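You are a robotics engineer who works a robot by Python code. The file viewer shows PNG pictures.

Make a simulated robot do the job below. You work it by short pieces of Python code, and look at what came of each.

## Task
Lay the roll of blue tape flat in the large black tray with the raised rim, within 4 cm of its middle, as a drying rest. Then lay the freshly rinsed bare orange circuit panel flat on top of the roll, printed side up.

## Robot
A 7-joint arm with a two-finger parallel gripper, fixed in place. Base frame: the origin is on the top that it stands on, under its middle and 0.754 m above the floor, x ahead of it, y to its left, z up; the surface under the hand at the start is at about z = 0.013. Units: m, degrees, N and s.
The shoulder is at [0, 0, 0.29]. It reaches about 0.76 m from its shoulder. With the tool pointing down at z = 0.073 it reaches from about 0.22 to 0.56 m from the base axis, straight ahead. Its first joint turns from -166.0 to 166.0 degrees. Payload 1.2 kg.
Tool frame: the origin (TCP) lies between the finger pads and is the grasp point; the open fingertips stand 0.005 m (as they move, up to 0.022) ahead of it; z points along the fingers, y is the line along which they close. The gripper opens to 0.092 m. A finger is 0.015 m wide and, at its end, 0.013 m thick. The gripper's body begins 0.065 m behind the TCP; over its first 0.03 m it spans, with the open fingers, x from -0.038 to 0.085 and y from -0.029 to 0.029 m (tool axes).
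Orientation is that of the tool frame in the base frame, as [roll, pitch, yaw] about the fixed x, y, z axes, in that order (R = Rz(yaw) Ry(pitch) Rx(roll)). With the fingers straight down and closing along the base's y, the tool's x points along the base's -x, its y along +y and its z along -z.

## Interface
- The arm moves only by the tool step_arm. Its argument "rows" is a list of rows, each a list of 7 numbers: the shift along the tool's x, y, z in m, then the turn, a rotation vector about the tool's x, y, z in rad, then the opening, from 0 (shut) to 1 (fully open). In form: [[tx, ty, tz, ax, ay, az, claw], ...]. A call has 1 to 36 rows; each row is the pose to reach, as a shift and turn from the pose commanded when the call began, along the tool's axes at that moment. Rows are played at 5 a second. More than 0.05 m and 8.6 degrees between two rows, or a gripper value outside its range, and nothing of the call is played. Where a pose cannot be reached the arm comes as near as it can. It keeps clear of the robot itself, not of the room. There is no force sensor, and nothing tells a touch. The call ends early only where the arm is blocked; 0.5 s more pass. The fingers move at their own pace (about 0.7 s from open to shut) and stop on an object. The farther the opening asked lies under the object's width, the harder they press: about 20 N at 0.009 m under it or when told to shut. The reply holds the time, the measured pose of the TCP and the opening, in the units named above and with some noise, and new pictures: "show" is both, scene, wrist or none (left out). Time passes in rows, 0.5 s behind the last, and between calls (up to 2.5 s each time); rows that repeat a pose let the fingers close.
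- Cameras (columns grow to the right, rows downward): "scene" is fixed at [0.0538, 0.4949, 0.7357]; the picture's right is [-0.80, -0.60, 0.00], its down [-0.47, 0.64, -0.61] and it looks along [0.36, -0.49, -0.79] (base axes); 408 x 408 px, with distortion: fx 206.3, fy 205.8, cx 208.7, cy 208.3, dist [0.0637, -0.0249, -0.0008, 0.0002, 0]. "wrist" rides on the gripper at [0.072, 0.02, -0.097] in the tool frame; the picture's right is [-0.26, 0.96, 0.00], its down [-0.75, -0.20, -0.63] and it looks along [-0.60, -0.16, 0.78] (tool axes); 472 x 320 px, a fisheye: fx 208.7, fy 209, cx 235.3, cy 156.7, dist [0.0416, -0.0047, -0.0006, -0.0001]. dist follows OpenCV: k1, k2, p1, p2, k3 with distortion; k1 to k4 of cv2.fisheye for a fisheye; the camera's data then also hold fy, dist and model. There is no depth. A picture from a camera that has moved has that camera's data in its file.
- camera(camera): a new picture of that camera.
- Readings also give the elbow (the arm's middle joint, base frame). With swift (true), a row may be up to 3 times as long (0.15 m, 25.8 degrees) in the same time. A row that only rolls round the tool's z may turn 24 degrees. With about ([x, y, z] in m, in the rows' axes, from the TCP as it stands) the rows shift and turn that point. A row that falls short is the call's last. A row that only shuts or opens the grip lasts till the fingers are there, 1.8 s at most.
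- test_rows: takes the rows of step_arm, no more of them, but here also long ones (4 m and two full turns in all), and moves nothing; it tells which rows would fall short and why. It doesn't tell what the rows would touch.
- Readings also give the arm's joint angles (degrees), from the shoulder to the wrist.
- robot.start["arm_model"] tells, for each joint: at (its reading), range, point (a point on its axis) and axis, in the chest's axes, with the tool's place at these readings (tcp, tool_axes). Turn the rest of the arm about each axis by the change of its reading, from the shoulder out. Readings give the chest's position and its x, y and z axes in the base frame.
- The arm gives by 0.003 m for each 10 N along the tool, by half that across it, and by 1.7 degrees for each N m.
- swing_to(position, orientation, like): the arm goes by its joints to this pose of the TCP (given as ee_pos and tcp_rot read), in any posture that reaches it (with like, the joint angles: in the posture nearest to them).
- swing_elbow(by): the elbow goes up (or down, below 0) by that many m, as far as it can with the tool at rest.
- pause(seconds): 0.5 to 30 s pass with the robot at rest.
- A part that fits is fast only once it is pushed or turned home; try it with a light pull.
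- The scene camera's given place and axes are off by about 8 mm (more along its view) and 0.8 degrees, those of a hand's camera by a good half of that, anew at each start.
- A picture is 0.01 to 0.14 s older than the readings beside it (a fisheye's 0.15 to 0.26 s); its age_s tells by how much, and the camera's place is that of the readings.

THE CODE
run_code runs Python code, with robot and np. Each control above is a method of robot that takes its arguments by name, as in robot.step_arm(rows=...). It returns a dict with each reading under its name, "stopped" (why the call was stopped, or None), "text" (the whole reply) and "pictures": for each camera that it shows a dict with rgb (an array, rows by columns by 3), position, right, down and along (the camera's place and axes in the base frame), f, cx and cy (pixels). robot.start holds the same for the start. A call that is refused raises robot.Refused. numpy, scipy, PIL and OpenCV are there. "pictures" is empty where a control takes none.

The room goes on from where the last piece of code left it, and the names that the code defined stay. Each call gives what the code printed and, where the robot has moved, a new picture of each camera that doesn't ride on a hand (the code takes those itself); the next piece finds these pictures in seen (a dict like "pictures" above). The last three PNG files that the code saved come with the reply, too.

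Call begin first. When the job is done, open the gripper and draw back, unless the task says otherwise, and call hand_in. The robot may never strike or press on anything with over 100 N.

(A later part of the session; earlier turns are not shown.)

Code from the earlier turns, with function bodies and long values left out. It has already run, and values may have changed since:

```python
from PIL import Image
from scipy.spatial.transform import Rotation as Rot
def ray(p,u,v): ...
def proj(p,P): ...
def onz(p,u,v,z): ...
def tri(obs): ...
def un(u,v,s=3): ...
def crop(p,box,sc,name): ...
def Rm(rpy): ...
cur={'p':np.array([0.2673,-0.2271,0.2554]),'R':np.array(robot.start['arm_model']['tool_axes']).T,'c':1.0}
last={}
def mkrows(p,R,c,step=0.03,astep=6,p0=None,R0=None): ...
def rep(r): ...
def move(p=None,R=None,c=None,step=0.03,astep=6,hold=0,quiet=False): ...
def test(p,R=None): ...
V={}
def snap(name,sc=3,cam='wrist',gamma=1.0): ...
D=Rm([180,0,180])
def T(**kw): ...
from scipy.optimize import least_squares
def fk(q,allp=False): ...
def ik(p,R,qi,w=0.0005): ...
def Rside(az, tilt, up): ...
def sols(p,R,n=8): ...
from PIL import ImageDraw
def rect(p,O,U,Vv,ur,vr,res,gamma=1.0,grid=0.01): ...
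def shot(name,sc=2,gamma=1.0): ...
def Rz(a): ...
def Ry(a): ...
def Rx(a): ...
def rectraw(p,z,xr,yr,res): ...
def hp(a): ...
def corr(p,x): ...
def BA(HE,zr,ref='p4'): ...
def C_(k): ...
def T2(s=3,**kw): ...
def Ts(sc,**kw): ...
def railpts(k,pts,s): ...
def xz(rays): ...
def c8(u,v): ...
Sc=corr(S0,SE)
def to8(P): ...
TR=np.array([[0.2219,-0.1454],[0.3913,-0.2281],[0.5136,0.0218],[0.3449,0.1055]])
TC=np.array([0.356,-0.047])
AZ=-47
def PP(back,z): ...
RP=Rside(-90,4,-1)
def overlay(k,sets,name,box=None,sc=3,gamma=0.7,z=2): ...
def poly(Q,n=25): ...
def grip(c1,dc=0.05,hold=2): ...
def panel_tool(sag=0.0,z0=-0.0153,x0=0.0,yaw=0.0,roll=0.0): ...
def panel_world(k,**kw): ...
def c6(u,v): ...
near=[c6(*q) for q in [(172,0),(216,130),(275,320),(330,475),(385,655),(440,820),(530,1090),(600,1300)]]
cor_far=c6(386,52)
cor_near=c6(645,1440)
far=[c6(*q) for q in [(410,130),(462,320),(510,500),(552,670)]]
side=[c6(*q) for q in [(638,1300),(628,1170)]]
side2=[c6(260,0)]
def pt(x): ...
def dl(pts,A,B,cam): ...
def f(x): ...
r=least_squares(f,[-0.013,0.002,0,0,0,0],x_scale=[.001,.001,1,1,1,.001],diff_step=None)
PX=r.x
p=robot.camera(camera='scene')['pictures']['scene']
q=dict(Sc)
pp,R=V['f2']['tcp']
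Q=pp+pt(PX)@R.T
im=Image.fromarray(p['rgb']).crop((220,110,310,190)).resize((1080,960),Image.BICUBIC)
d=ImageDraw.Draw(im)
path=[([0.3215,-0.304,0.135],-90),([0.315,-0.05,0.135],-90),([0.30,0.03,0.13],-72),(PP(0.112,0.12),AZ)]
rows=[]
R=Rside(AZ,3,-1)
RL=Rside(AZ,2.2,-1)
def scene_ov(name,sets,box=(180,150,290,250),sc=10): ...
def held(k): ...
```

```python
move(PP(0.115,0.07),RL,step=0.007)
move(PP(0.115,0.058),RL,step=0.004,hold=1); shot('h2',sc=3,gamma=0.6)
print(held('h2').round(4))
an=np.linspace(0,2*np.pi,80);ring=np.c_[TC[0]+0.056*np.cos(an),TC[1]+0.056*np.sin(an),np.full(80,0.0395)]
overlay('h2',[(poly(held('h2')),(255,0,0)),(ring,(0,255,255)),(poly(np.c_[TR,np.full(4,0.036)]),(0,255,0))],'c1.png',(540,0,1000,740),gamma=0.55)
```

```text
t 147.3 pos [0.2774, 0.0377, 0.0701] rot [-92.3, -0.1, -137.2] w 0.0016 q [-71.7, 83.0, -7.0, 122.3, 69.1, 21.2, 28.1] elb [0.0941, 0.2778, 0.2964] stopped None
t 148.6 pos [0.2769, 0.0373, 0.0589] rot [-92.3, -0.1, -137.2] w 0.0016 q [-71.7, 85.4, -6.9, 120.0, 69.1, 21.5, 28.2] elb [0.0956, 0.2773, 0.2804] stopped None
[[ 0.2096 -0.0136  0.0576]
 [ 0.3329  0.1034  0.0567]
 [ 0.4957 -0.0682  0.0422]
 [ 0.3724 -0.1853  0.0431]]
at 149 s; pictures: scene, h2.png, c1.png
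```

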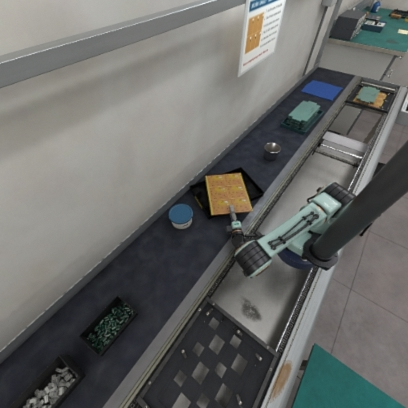

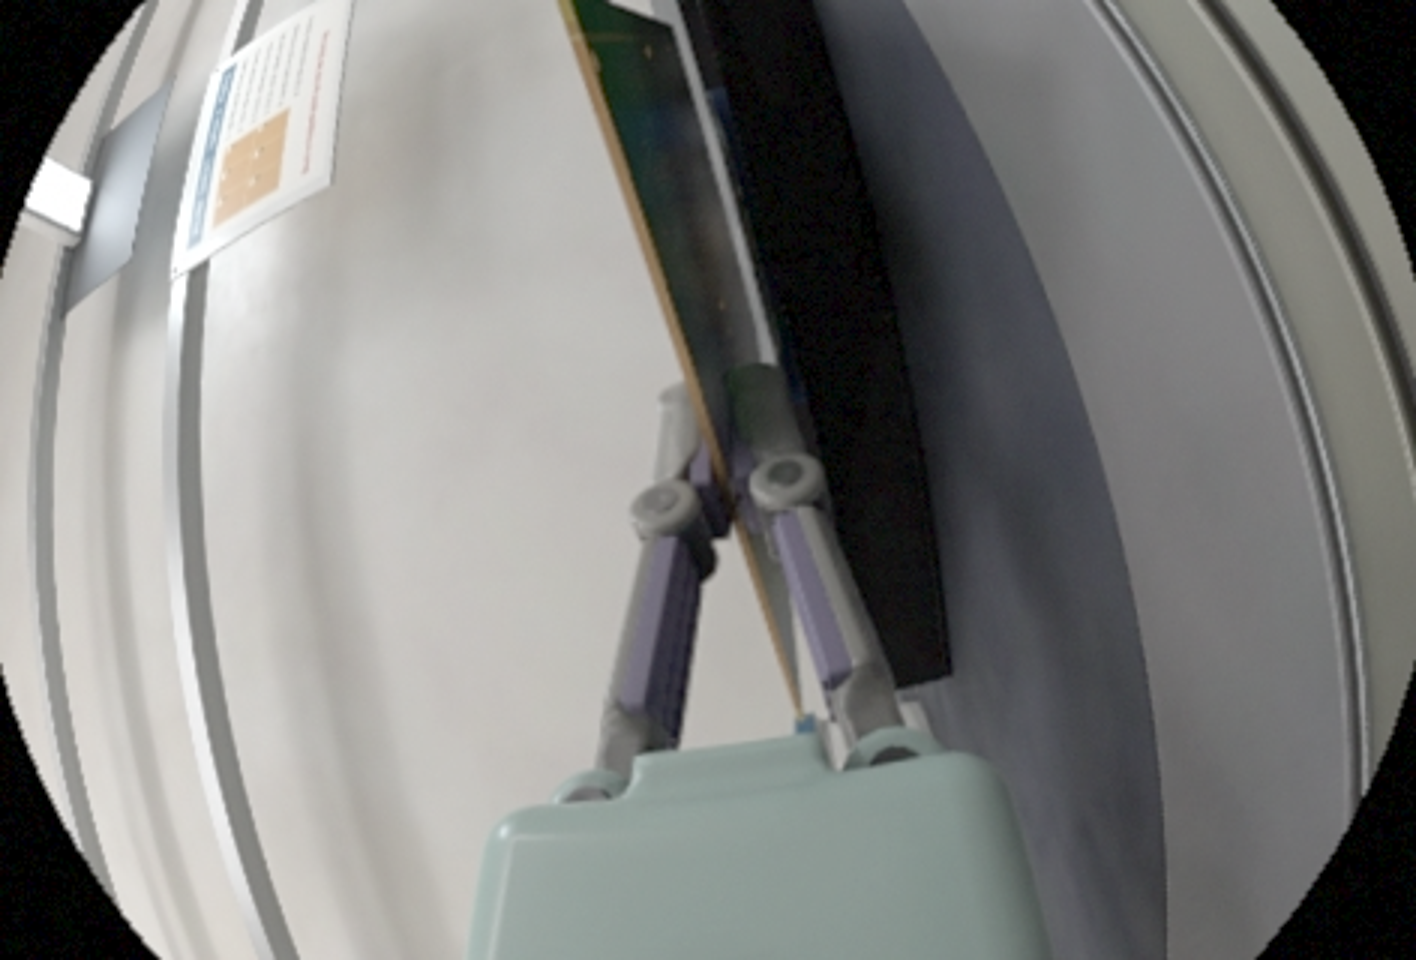

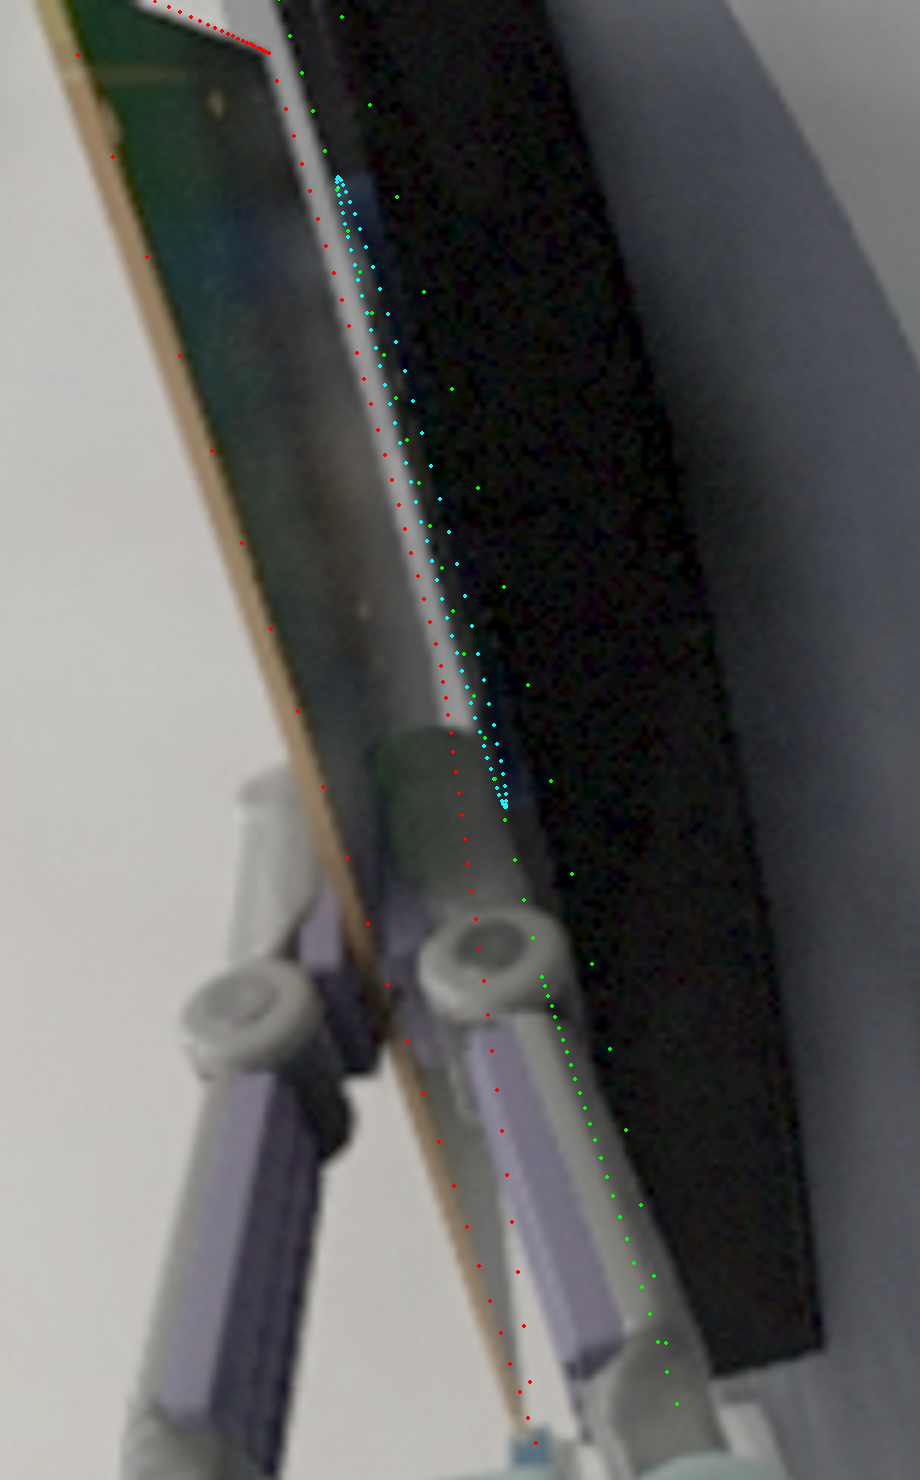

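```python
ims=[]
for i,z in enumerate((0.055,0.052,0.050)):
    r=move(PP(0.115,z),RL,step=0.002,hold=1); p=shot('h3%d'%i,gamma=0.6)
    a=(255*(p['rgb']/255.)**0.5).astype(np.uint8); ims.append(Image.fromarray(a).crop((180,0,320,245)).resize((560,980),Image.BICUBIC))
o=Image.new('RGB',(1680,980))
for i,im in enumerate(ims): o.paste(im,(560*i,0))
o.save('c1.png')
scene_ov('c2.png',[(poly(held('h32')),(255,0,0))])
```

```text
t 149.9 pos [0.277, 0.0374, 0.0553] rot [-92.3, -0.1, -137.2] w 0.0016 q [-71.7, 86.0, -6.8, 119.4, 69.1, 21.5, 28.2] elb [0.0962, 0.2767, 0.2801] stopped None
t 151.1 pos [0.277, 0.0369, 0.0512] rot [-92.1, 0.1, -137.2] w 0.0016 q [-71.7, 86.7, -6.8, 118.7, 69.1, 21.7, 28.2] elb [0.0945, 0.2749, 0.2792] stopped None
t 152.3 pos [0.2774, 0.0369, 0.0499] rot [-92.0, 0.2, -137.2] w 0.0016 q [-71.7, 87.1, -6.8, 118.2, 69.2, 21.8, 28.2] elb [0.0972, 0.2776, 0.2742] stopped None
at 153 s; pictures: scene, h32.png, c1.png, c2.png
```

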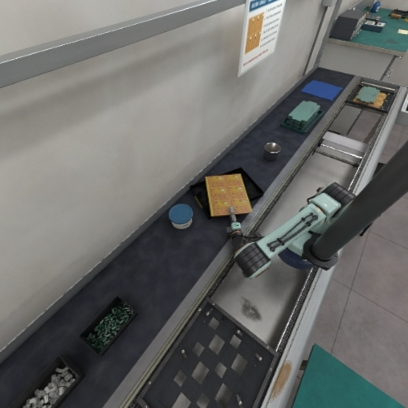

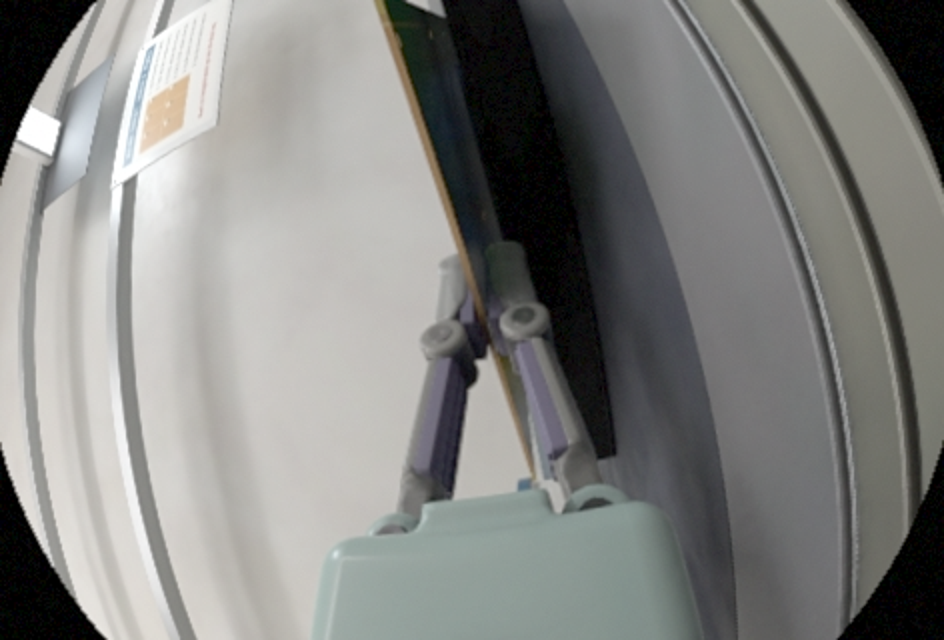

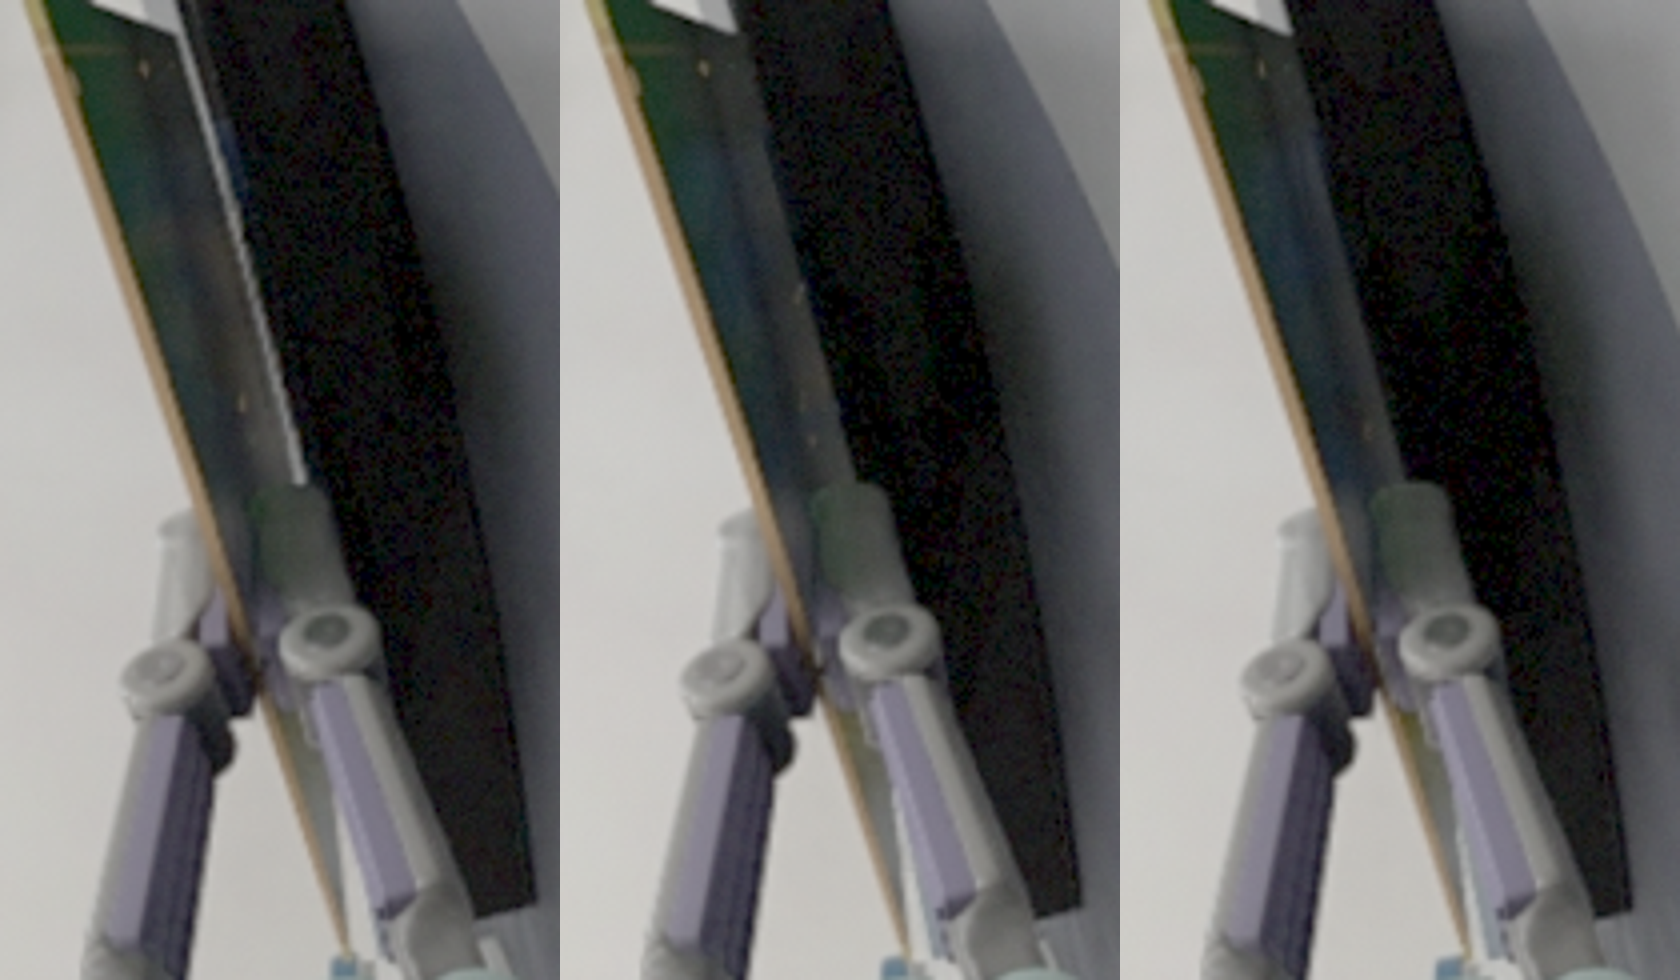

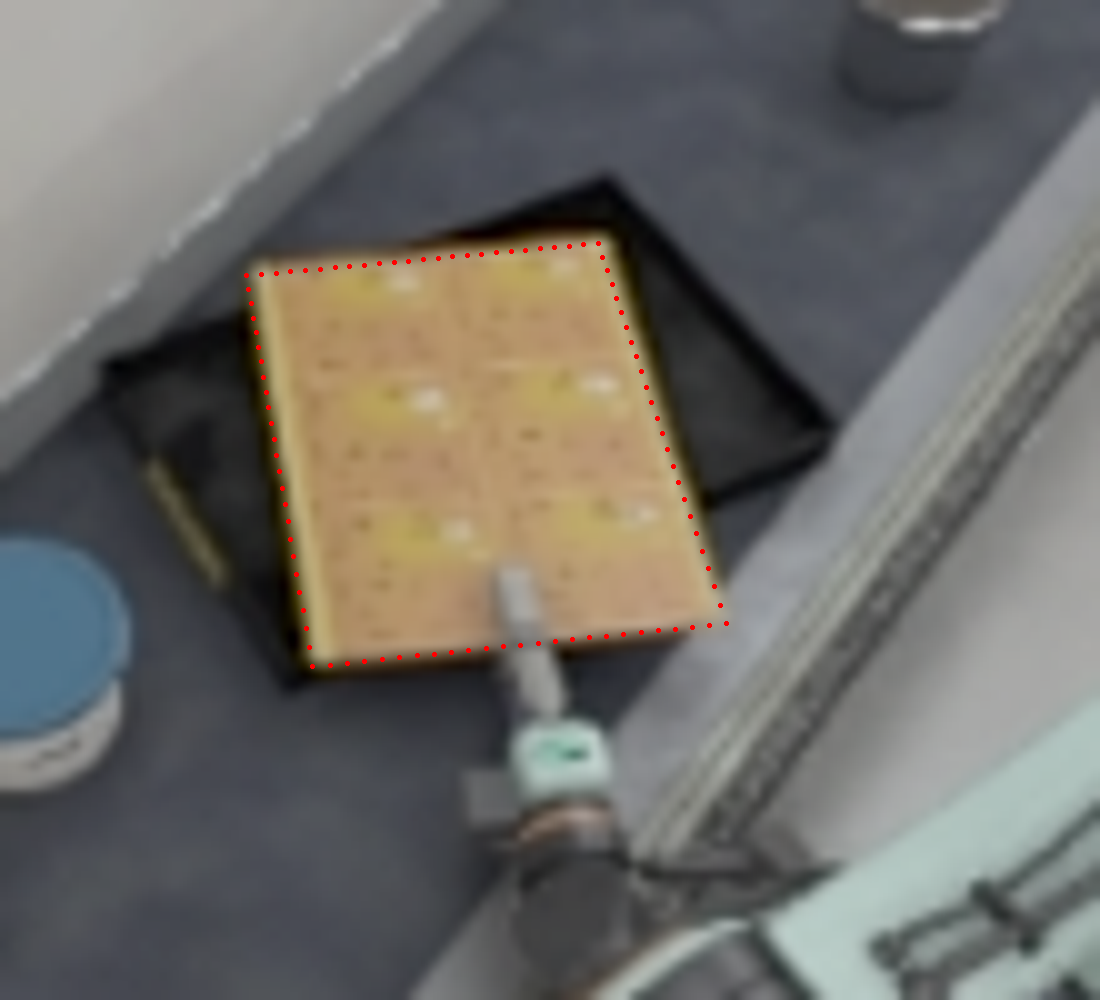

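```python
grip(0.16,dc=0.04,hold=1); shot('i1',gamma=0.6)
grip(0.32,dc=0.04,hold=2); shot('i2',sc=3,gamma=0.6)
scene_ov('c2.png',[])
```

```text
t 154.3 pos [0.2774, 0.0369, 0.0494] rot [-92.1, 0.2, -137.2] w 0.0154 q [-71.7, 87.2, -6.8, 118.1, 69.1, 21.8, 28.2] elb [0.0956, 0.2761, 0.2735] stopped None
t 156.3 pos [0.2774, 0.0369, 0.0494] rot [-92.1, 0.2, -137.2] w 0.029 q [-71.7, 87.2, -6.8, 118.1, 69.1, 21.8, 28.2] elb [0.0956, 0.2761, 0.2735] stopped None
at 157 s; pictures: scene, i1.png, i2.png, c2.png
```

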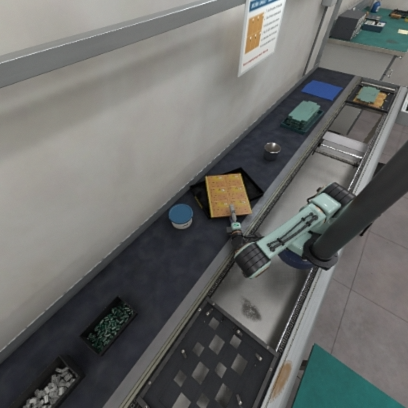

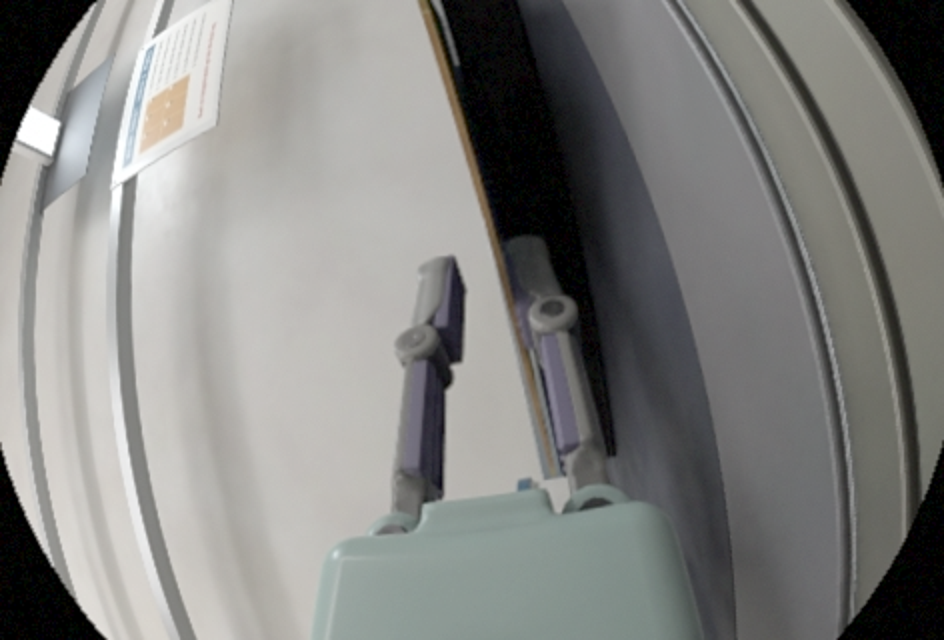

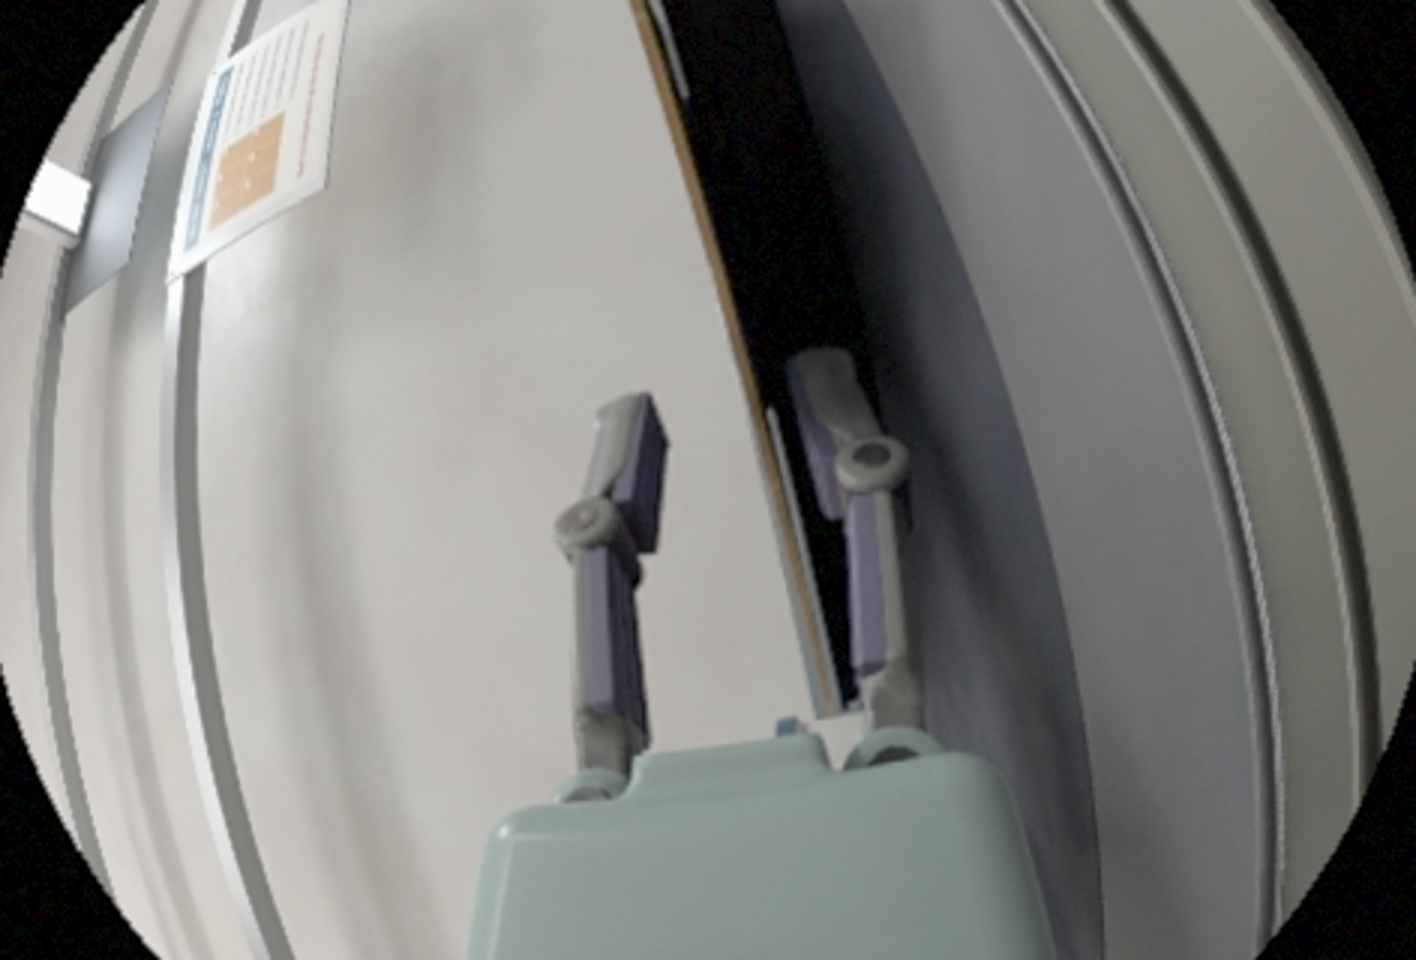

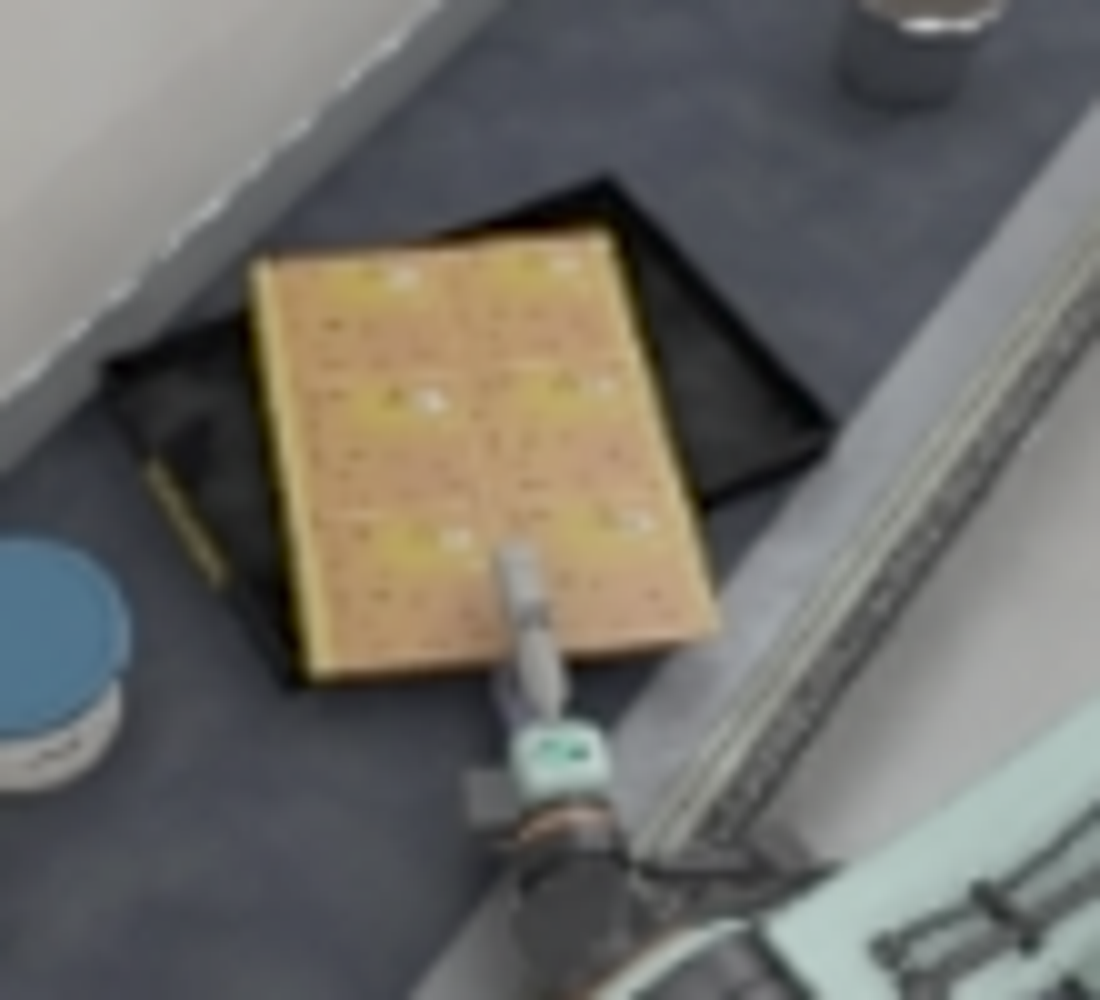

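```python
test(PP(0.168,0.0515),RL)
move(PP(0.168,0.0515),RL,step=0.007); shot('j1',sc=3,gamma=0.6)
scene_ov('c2.png',[])
```

```text
every row is in reach
t 159.0 pos [0.242, 0.0747, 0.0502] rot [-92.1, 0.2, -137.2] w 0.029 q [-76.5, 85.3, -0.6, 115.3, 74.1, 30.1, 25.5] elb [0.0685, 0.285, 0.2825] stopped None
at 160 s; pictures: scene, j1.png, c2.png
```

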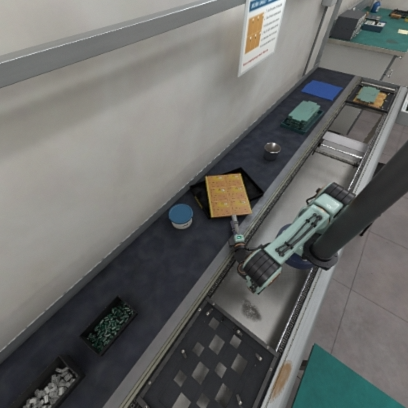

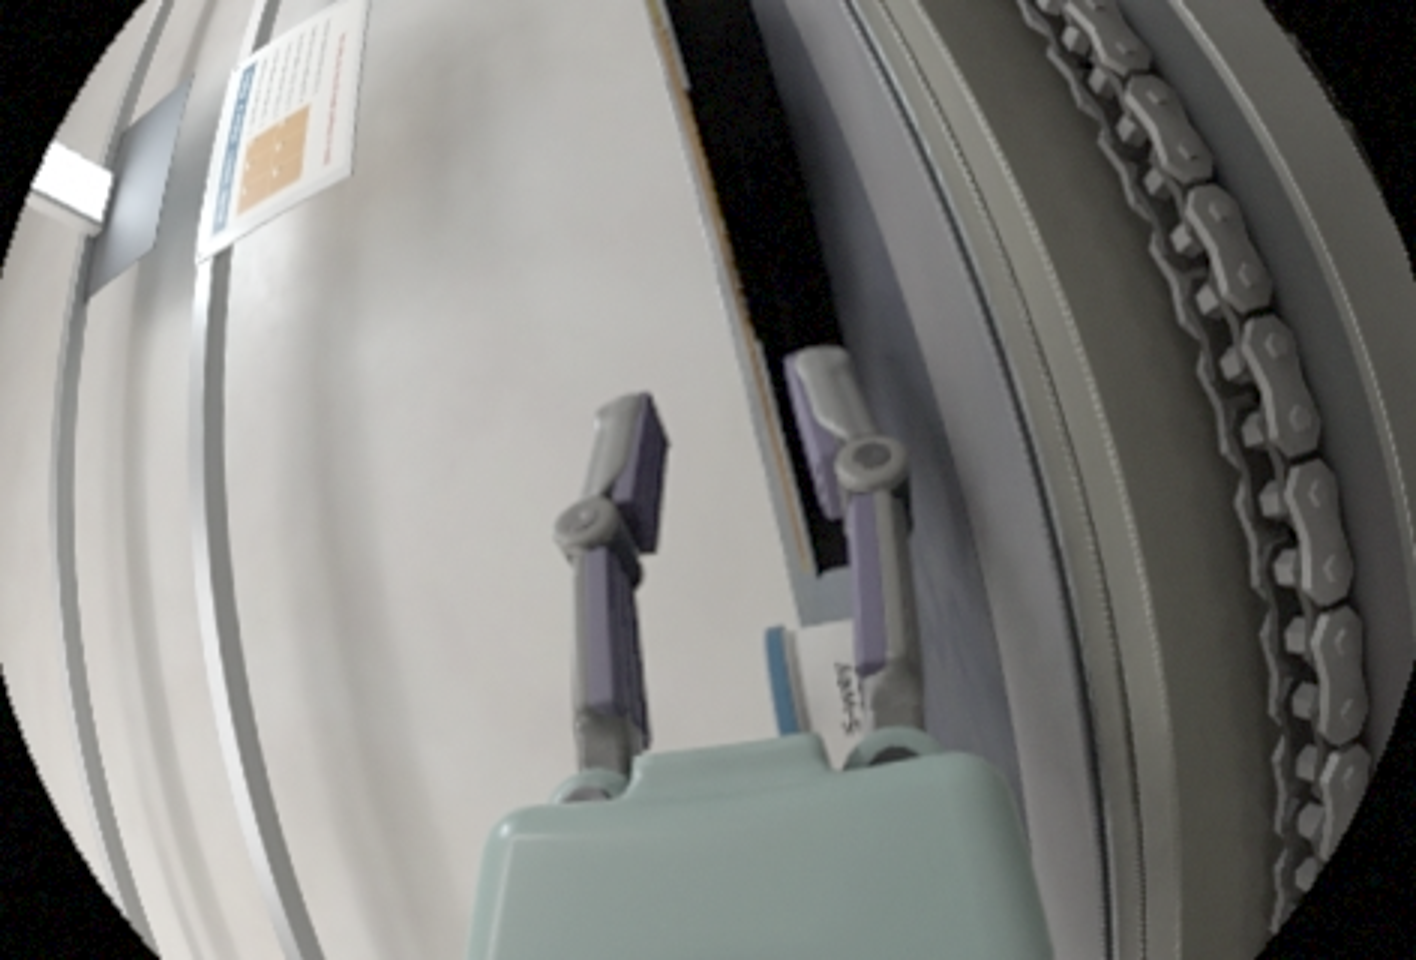

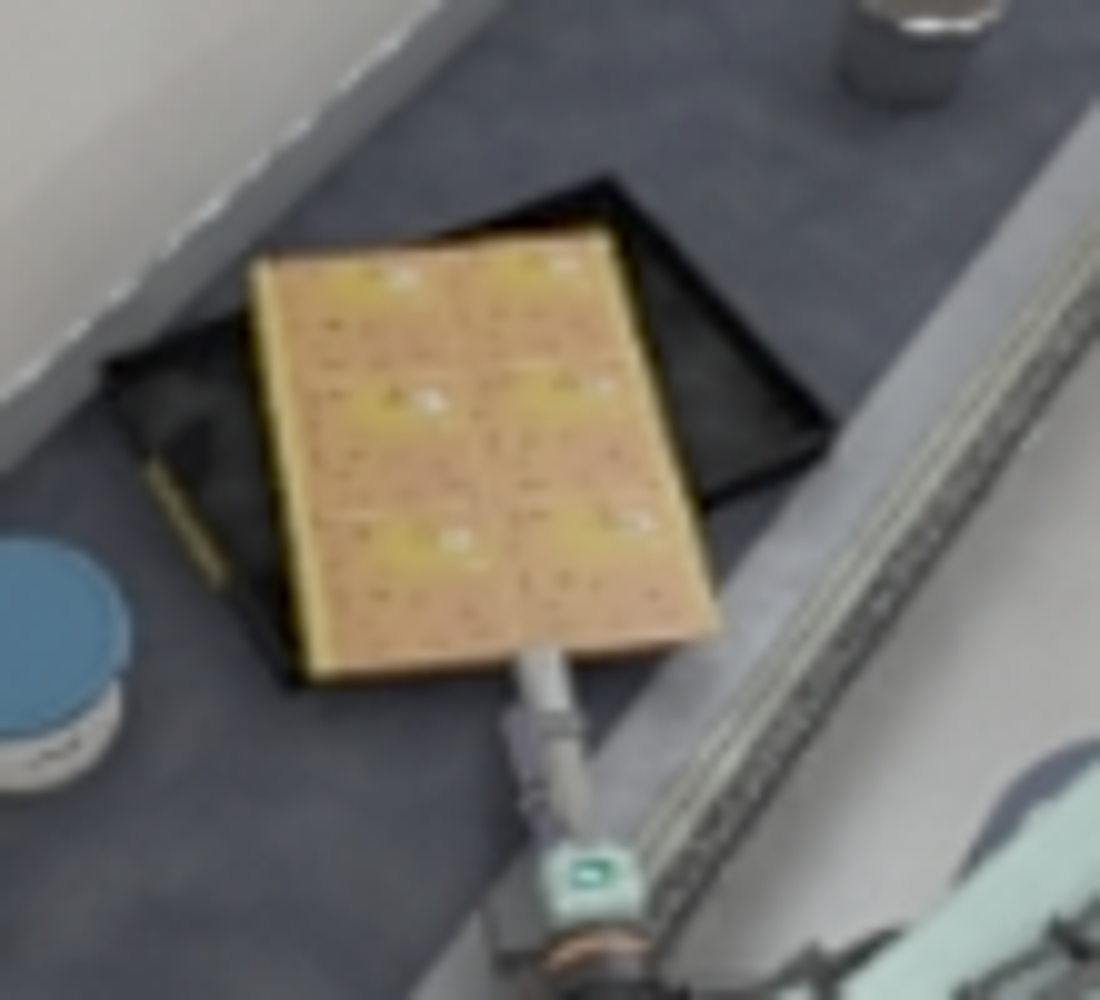

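```python
move(PP(0.17,0.10),Rside(AZ,5,-1),step=0.012)
move([0.26,0.08,0.17],Rside(-52,30,-1))
move([0.29,0.0,0.22],D,c=1.0)
move([0.30,-0.06,0.19],D); shot('k1',sc=3,gamma=0.7)
rect(C_('k1'),[0,0,0.041],[1,0,0],[0,1,0],(0.18,0.54),(-0.26,0.14),0.0004,gamma=0.6,grid=0.02).save('c2.png')
scene_ov('c1.png',[(poly(np.c_[TR,np.full(4,0.036)]),(0,255,0))],box=(150,120,310,260),sc=7)
```

```text
t 161.1 pos [0.2405, 0.0762, 0.0979] rot [-94.8, -0.2, -137.1] w 0.029 q [-75.8, 73.4, 0.4, 125.6, 73.3, 29.2, 24.8] elb [0.0665, 0.2752, 0.3407] stopped None
t 162.6 pos [0.2587, 0.0788, 0.1699] rot [-120.1, -0.2, -142.0] w 0.029 q [-66.0, 36.6, -2.2, 135.7, 58.8, 26.7, 6.7] elb [0.0835, 0.179, 0.5057] stopped None
t 165.6 pos [0.2898, 0.0011, 0.2203] rot [-179.7, 0.2, -179.9] w 0.0918 q [-19.8, 8.3, -21.9, 124.2, -4.2, 47.9, 1.1] elb [0.0679, 0.0122, 0.5725] stopped None
t 166.7 pos [0.2993, -0.0602, 0.1897] rot [-179.7, 0.0, 180.0] w 0.0918 q [-11.2, 15.9, -27.0, 122.9, -9.4, 42.5, -8.6] elb [0.1053, 0.0084, 0.5618] stopped None
at 167 s; pictures: scene, k1.png, c2.png, c1.png
```

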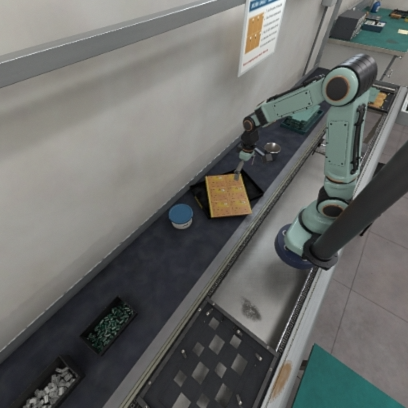

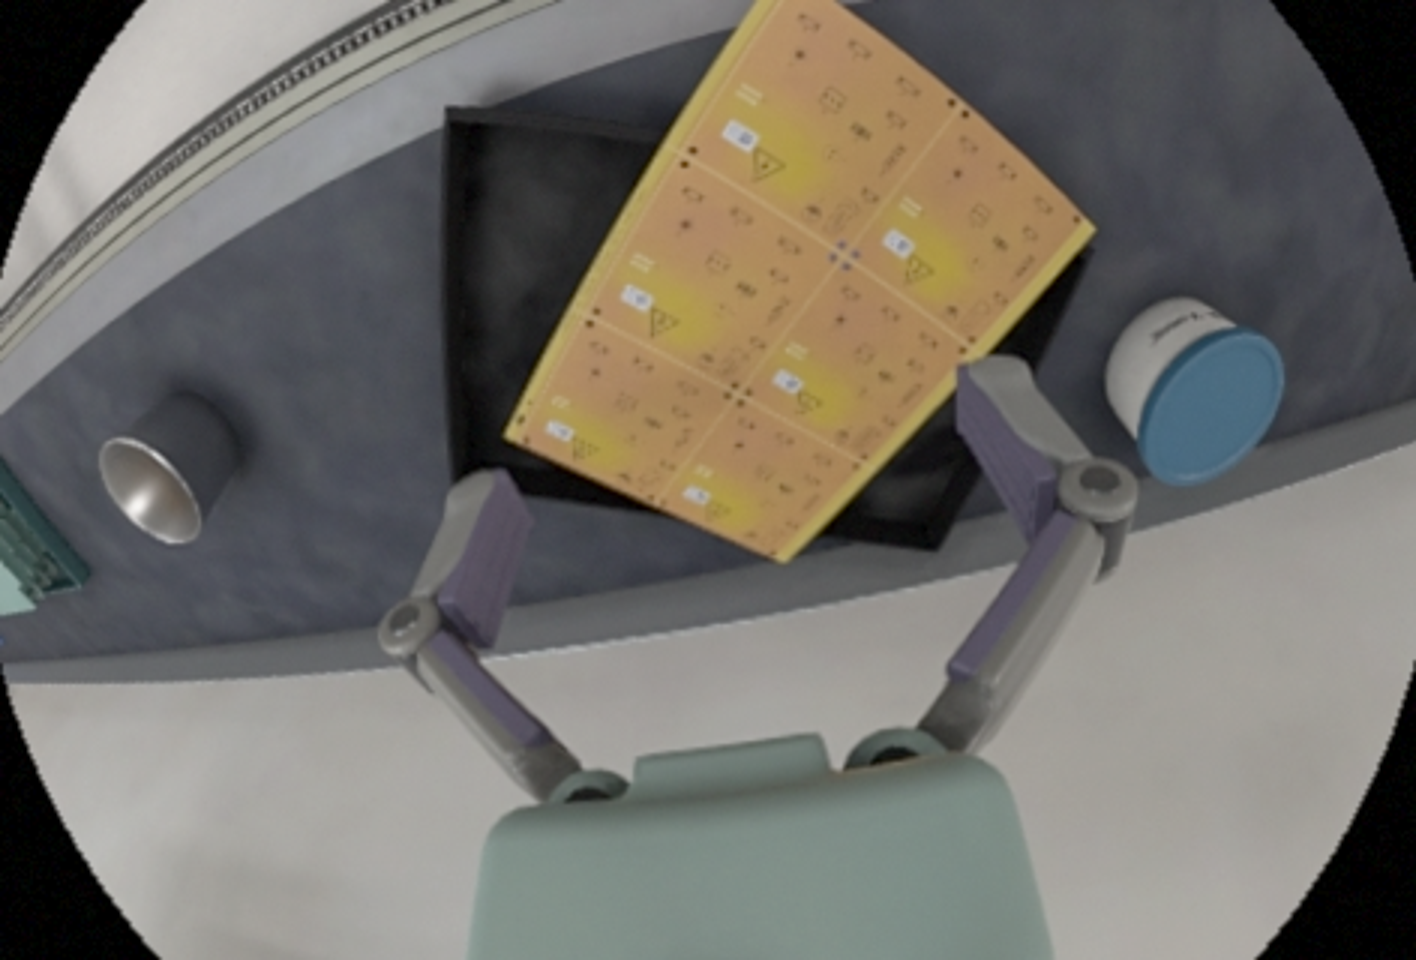

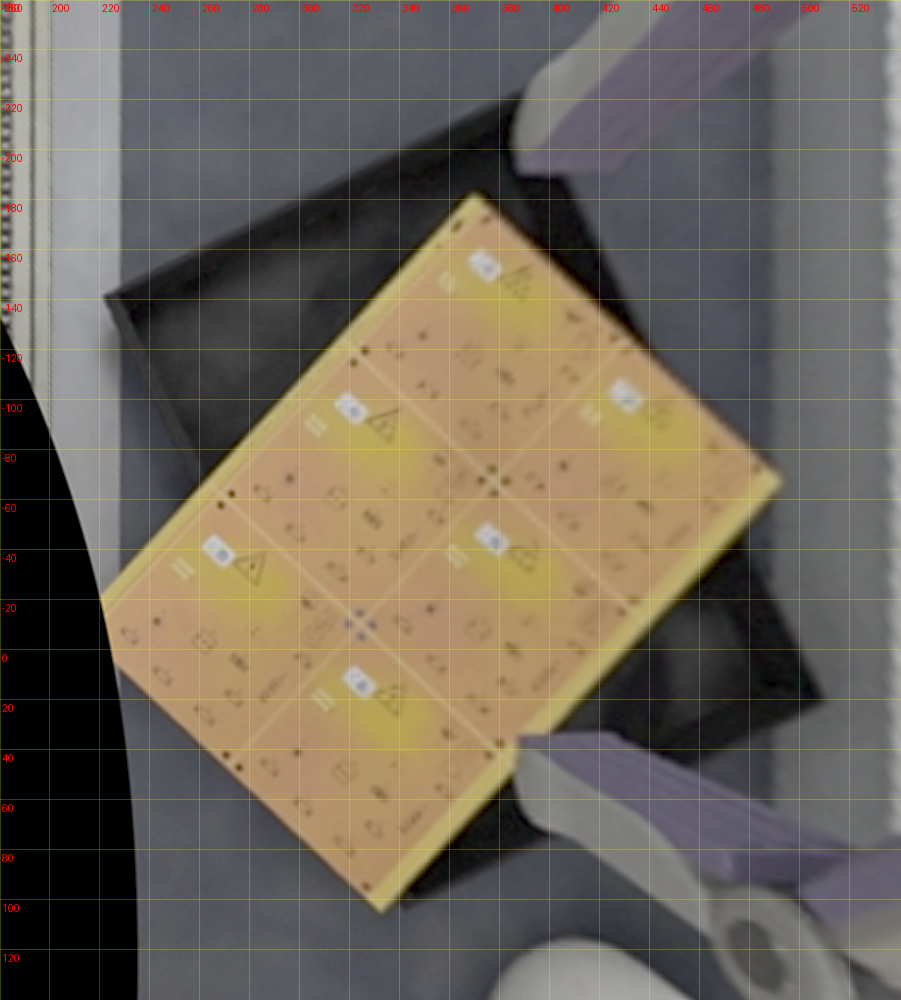

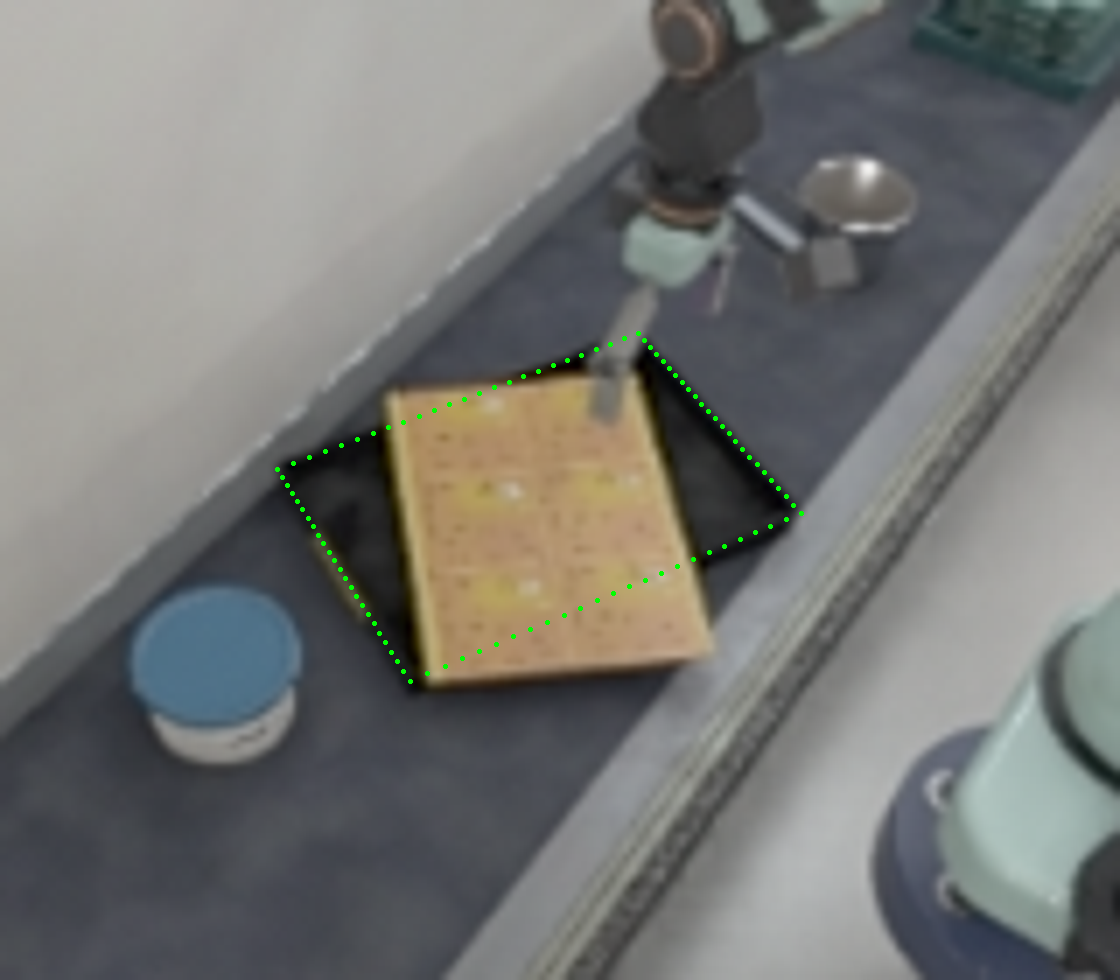

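```python
# roll silhouette edges seen in the gap between rim and panel, after release
rows_=[]
for k,pts in (('i2',[(686,97),(769,408)]),('j1',[(688,90),(759,341)])):
    for sgn,q in zip((1,-1),pts):
        o,d=ray(C_(k),*un(*q)); n=np.array([-d[1],d[0]]);n/=np.linalg.norm(n)
        print(k,'distance of sight line from roll centre',round(float(n@(TC-o[:2])),4))
print('roll offset from tray middle',np.linalg.norm(TC-TR.mean(0)).round(4))
move([0.27,-0.15,0.27],D,c=1.0); robot.pause(seconds=3); shot('k2',sc=3,gamma=0.8)
p=robot.camera(camera='scene')['pictures']['scene'];Image.fromarray(p['rgb']).resize((1224,1224),Image.LANCZOS).save('scene.png')
```

```text
i2 distance of sight line from roll centre 0.0565
i2 distance of sight line from roll centre -0.0544
j1 distance of sight line from roll centre 0.0536
j1 distance of sight line from roll centre -0.0567
roll offset from tray middle 0.0188
t 169.0 pos [0.2696, -0.1518, 0.2694] rot [-179.6, 0.0, 180.0] w 0.0918 q [-2.9, 7.4, -36.2, 114.0, -8.2, 59.6, -26.0] elb [0.0602, -0.0173, 0.5725] stopped None
at 173 s; pictures: scene, k2.png, scene.png
```

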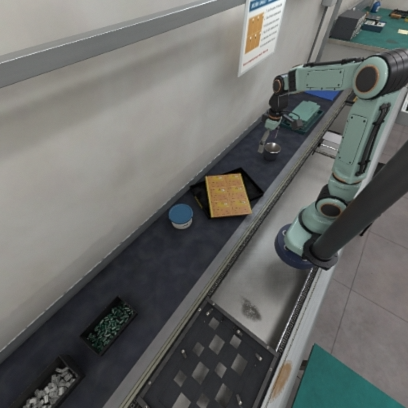

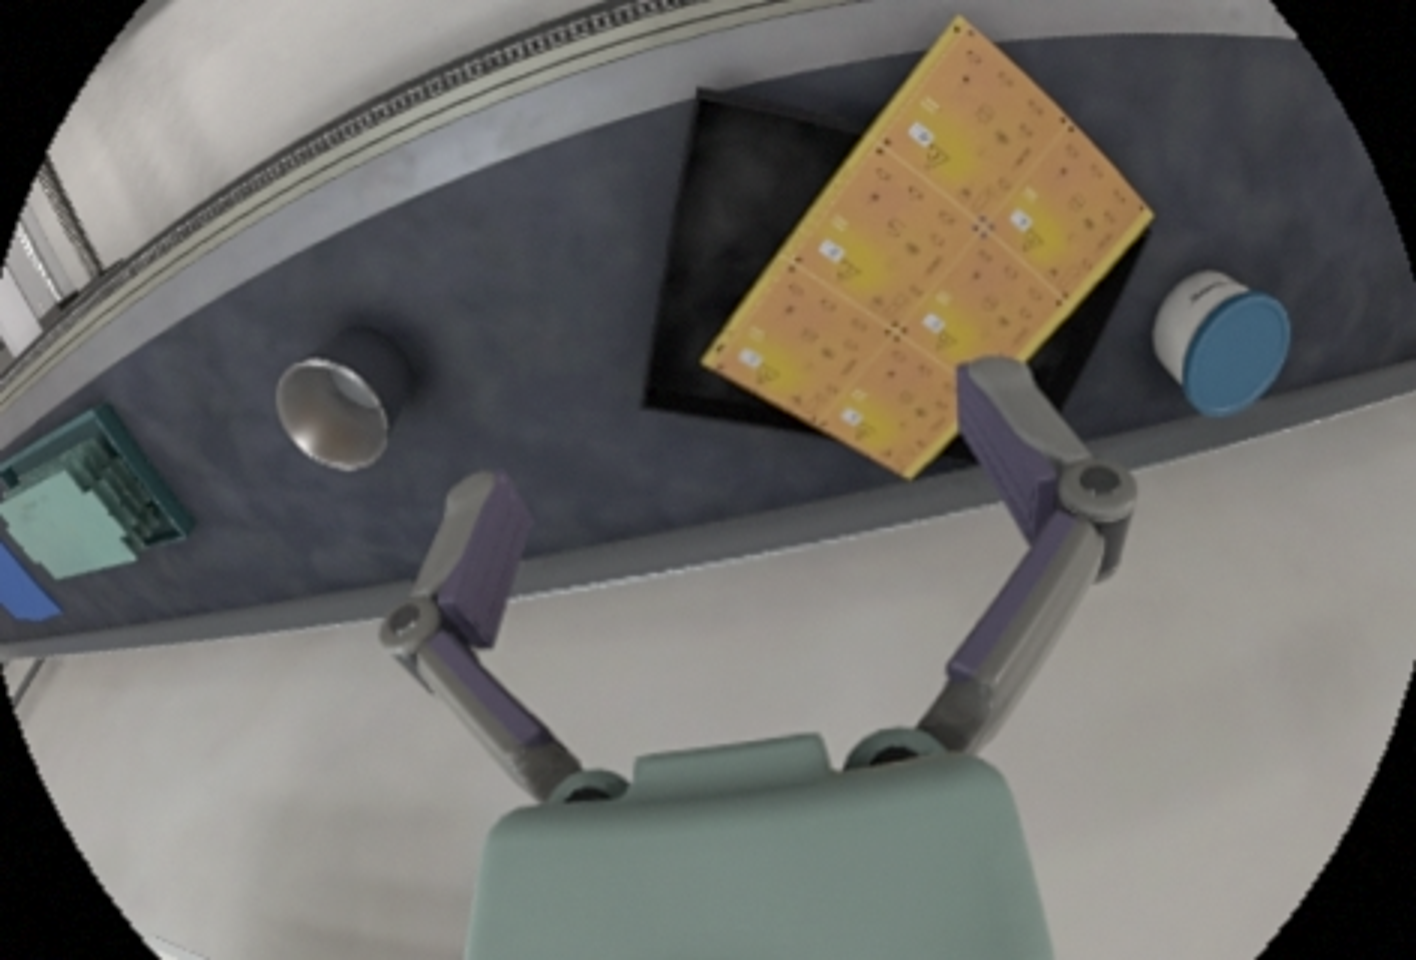

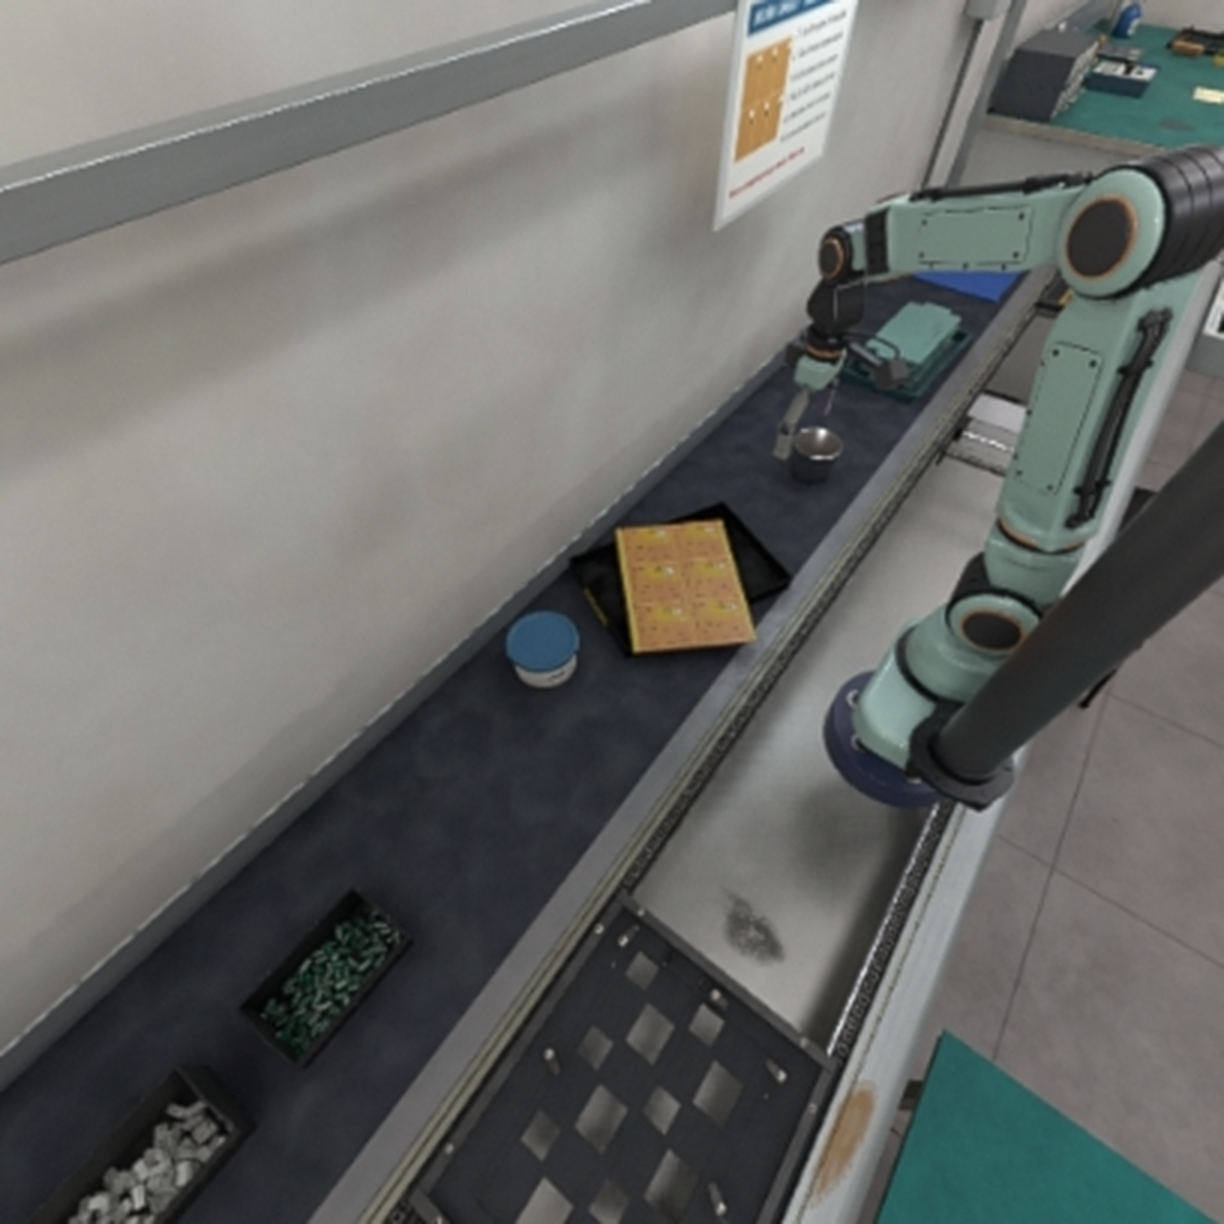

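Request:
hand_in()

```text
Handed in.
```

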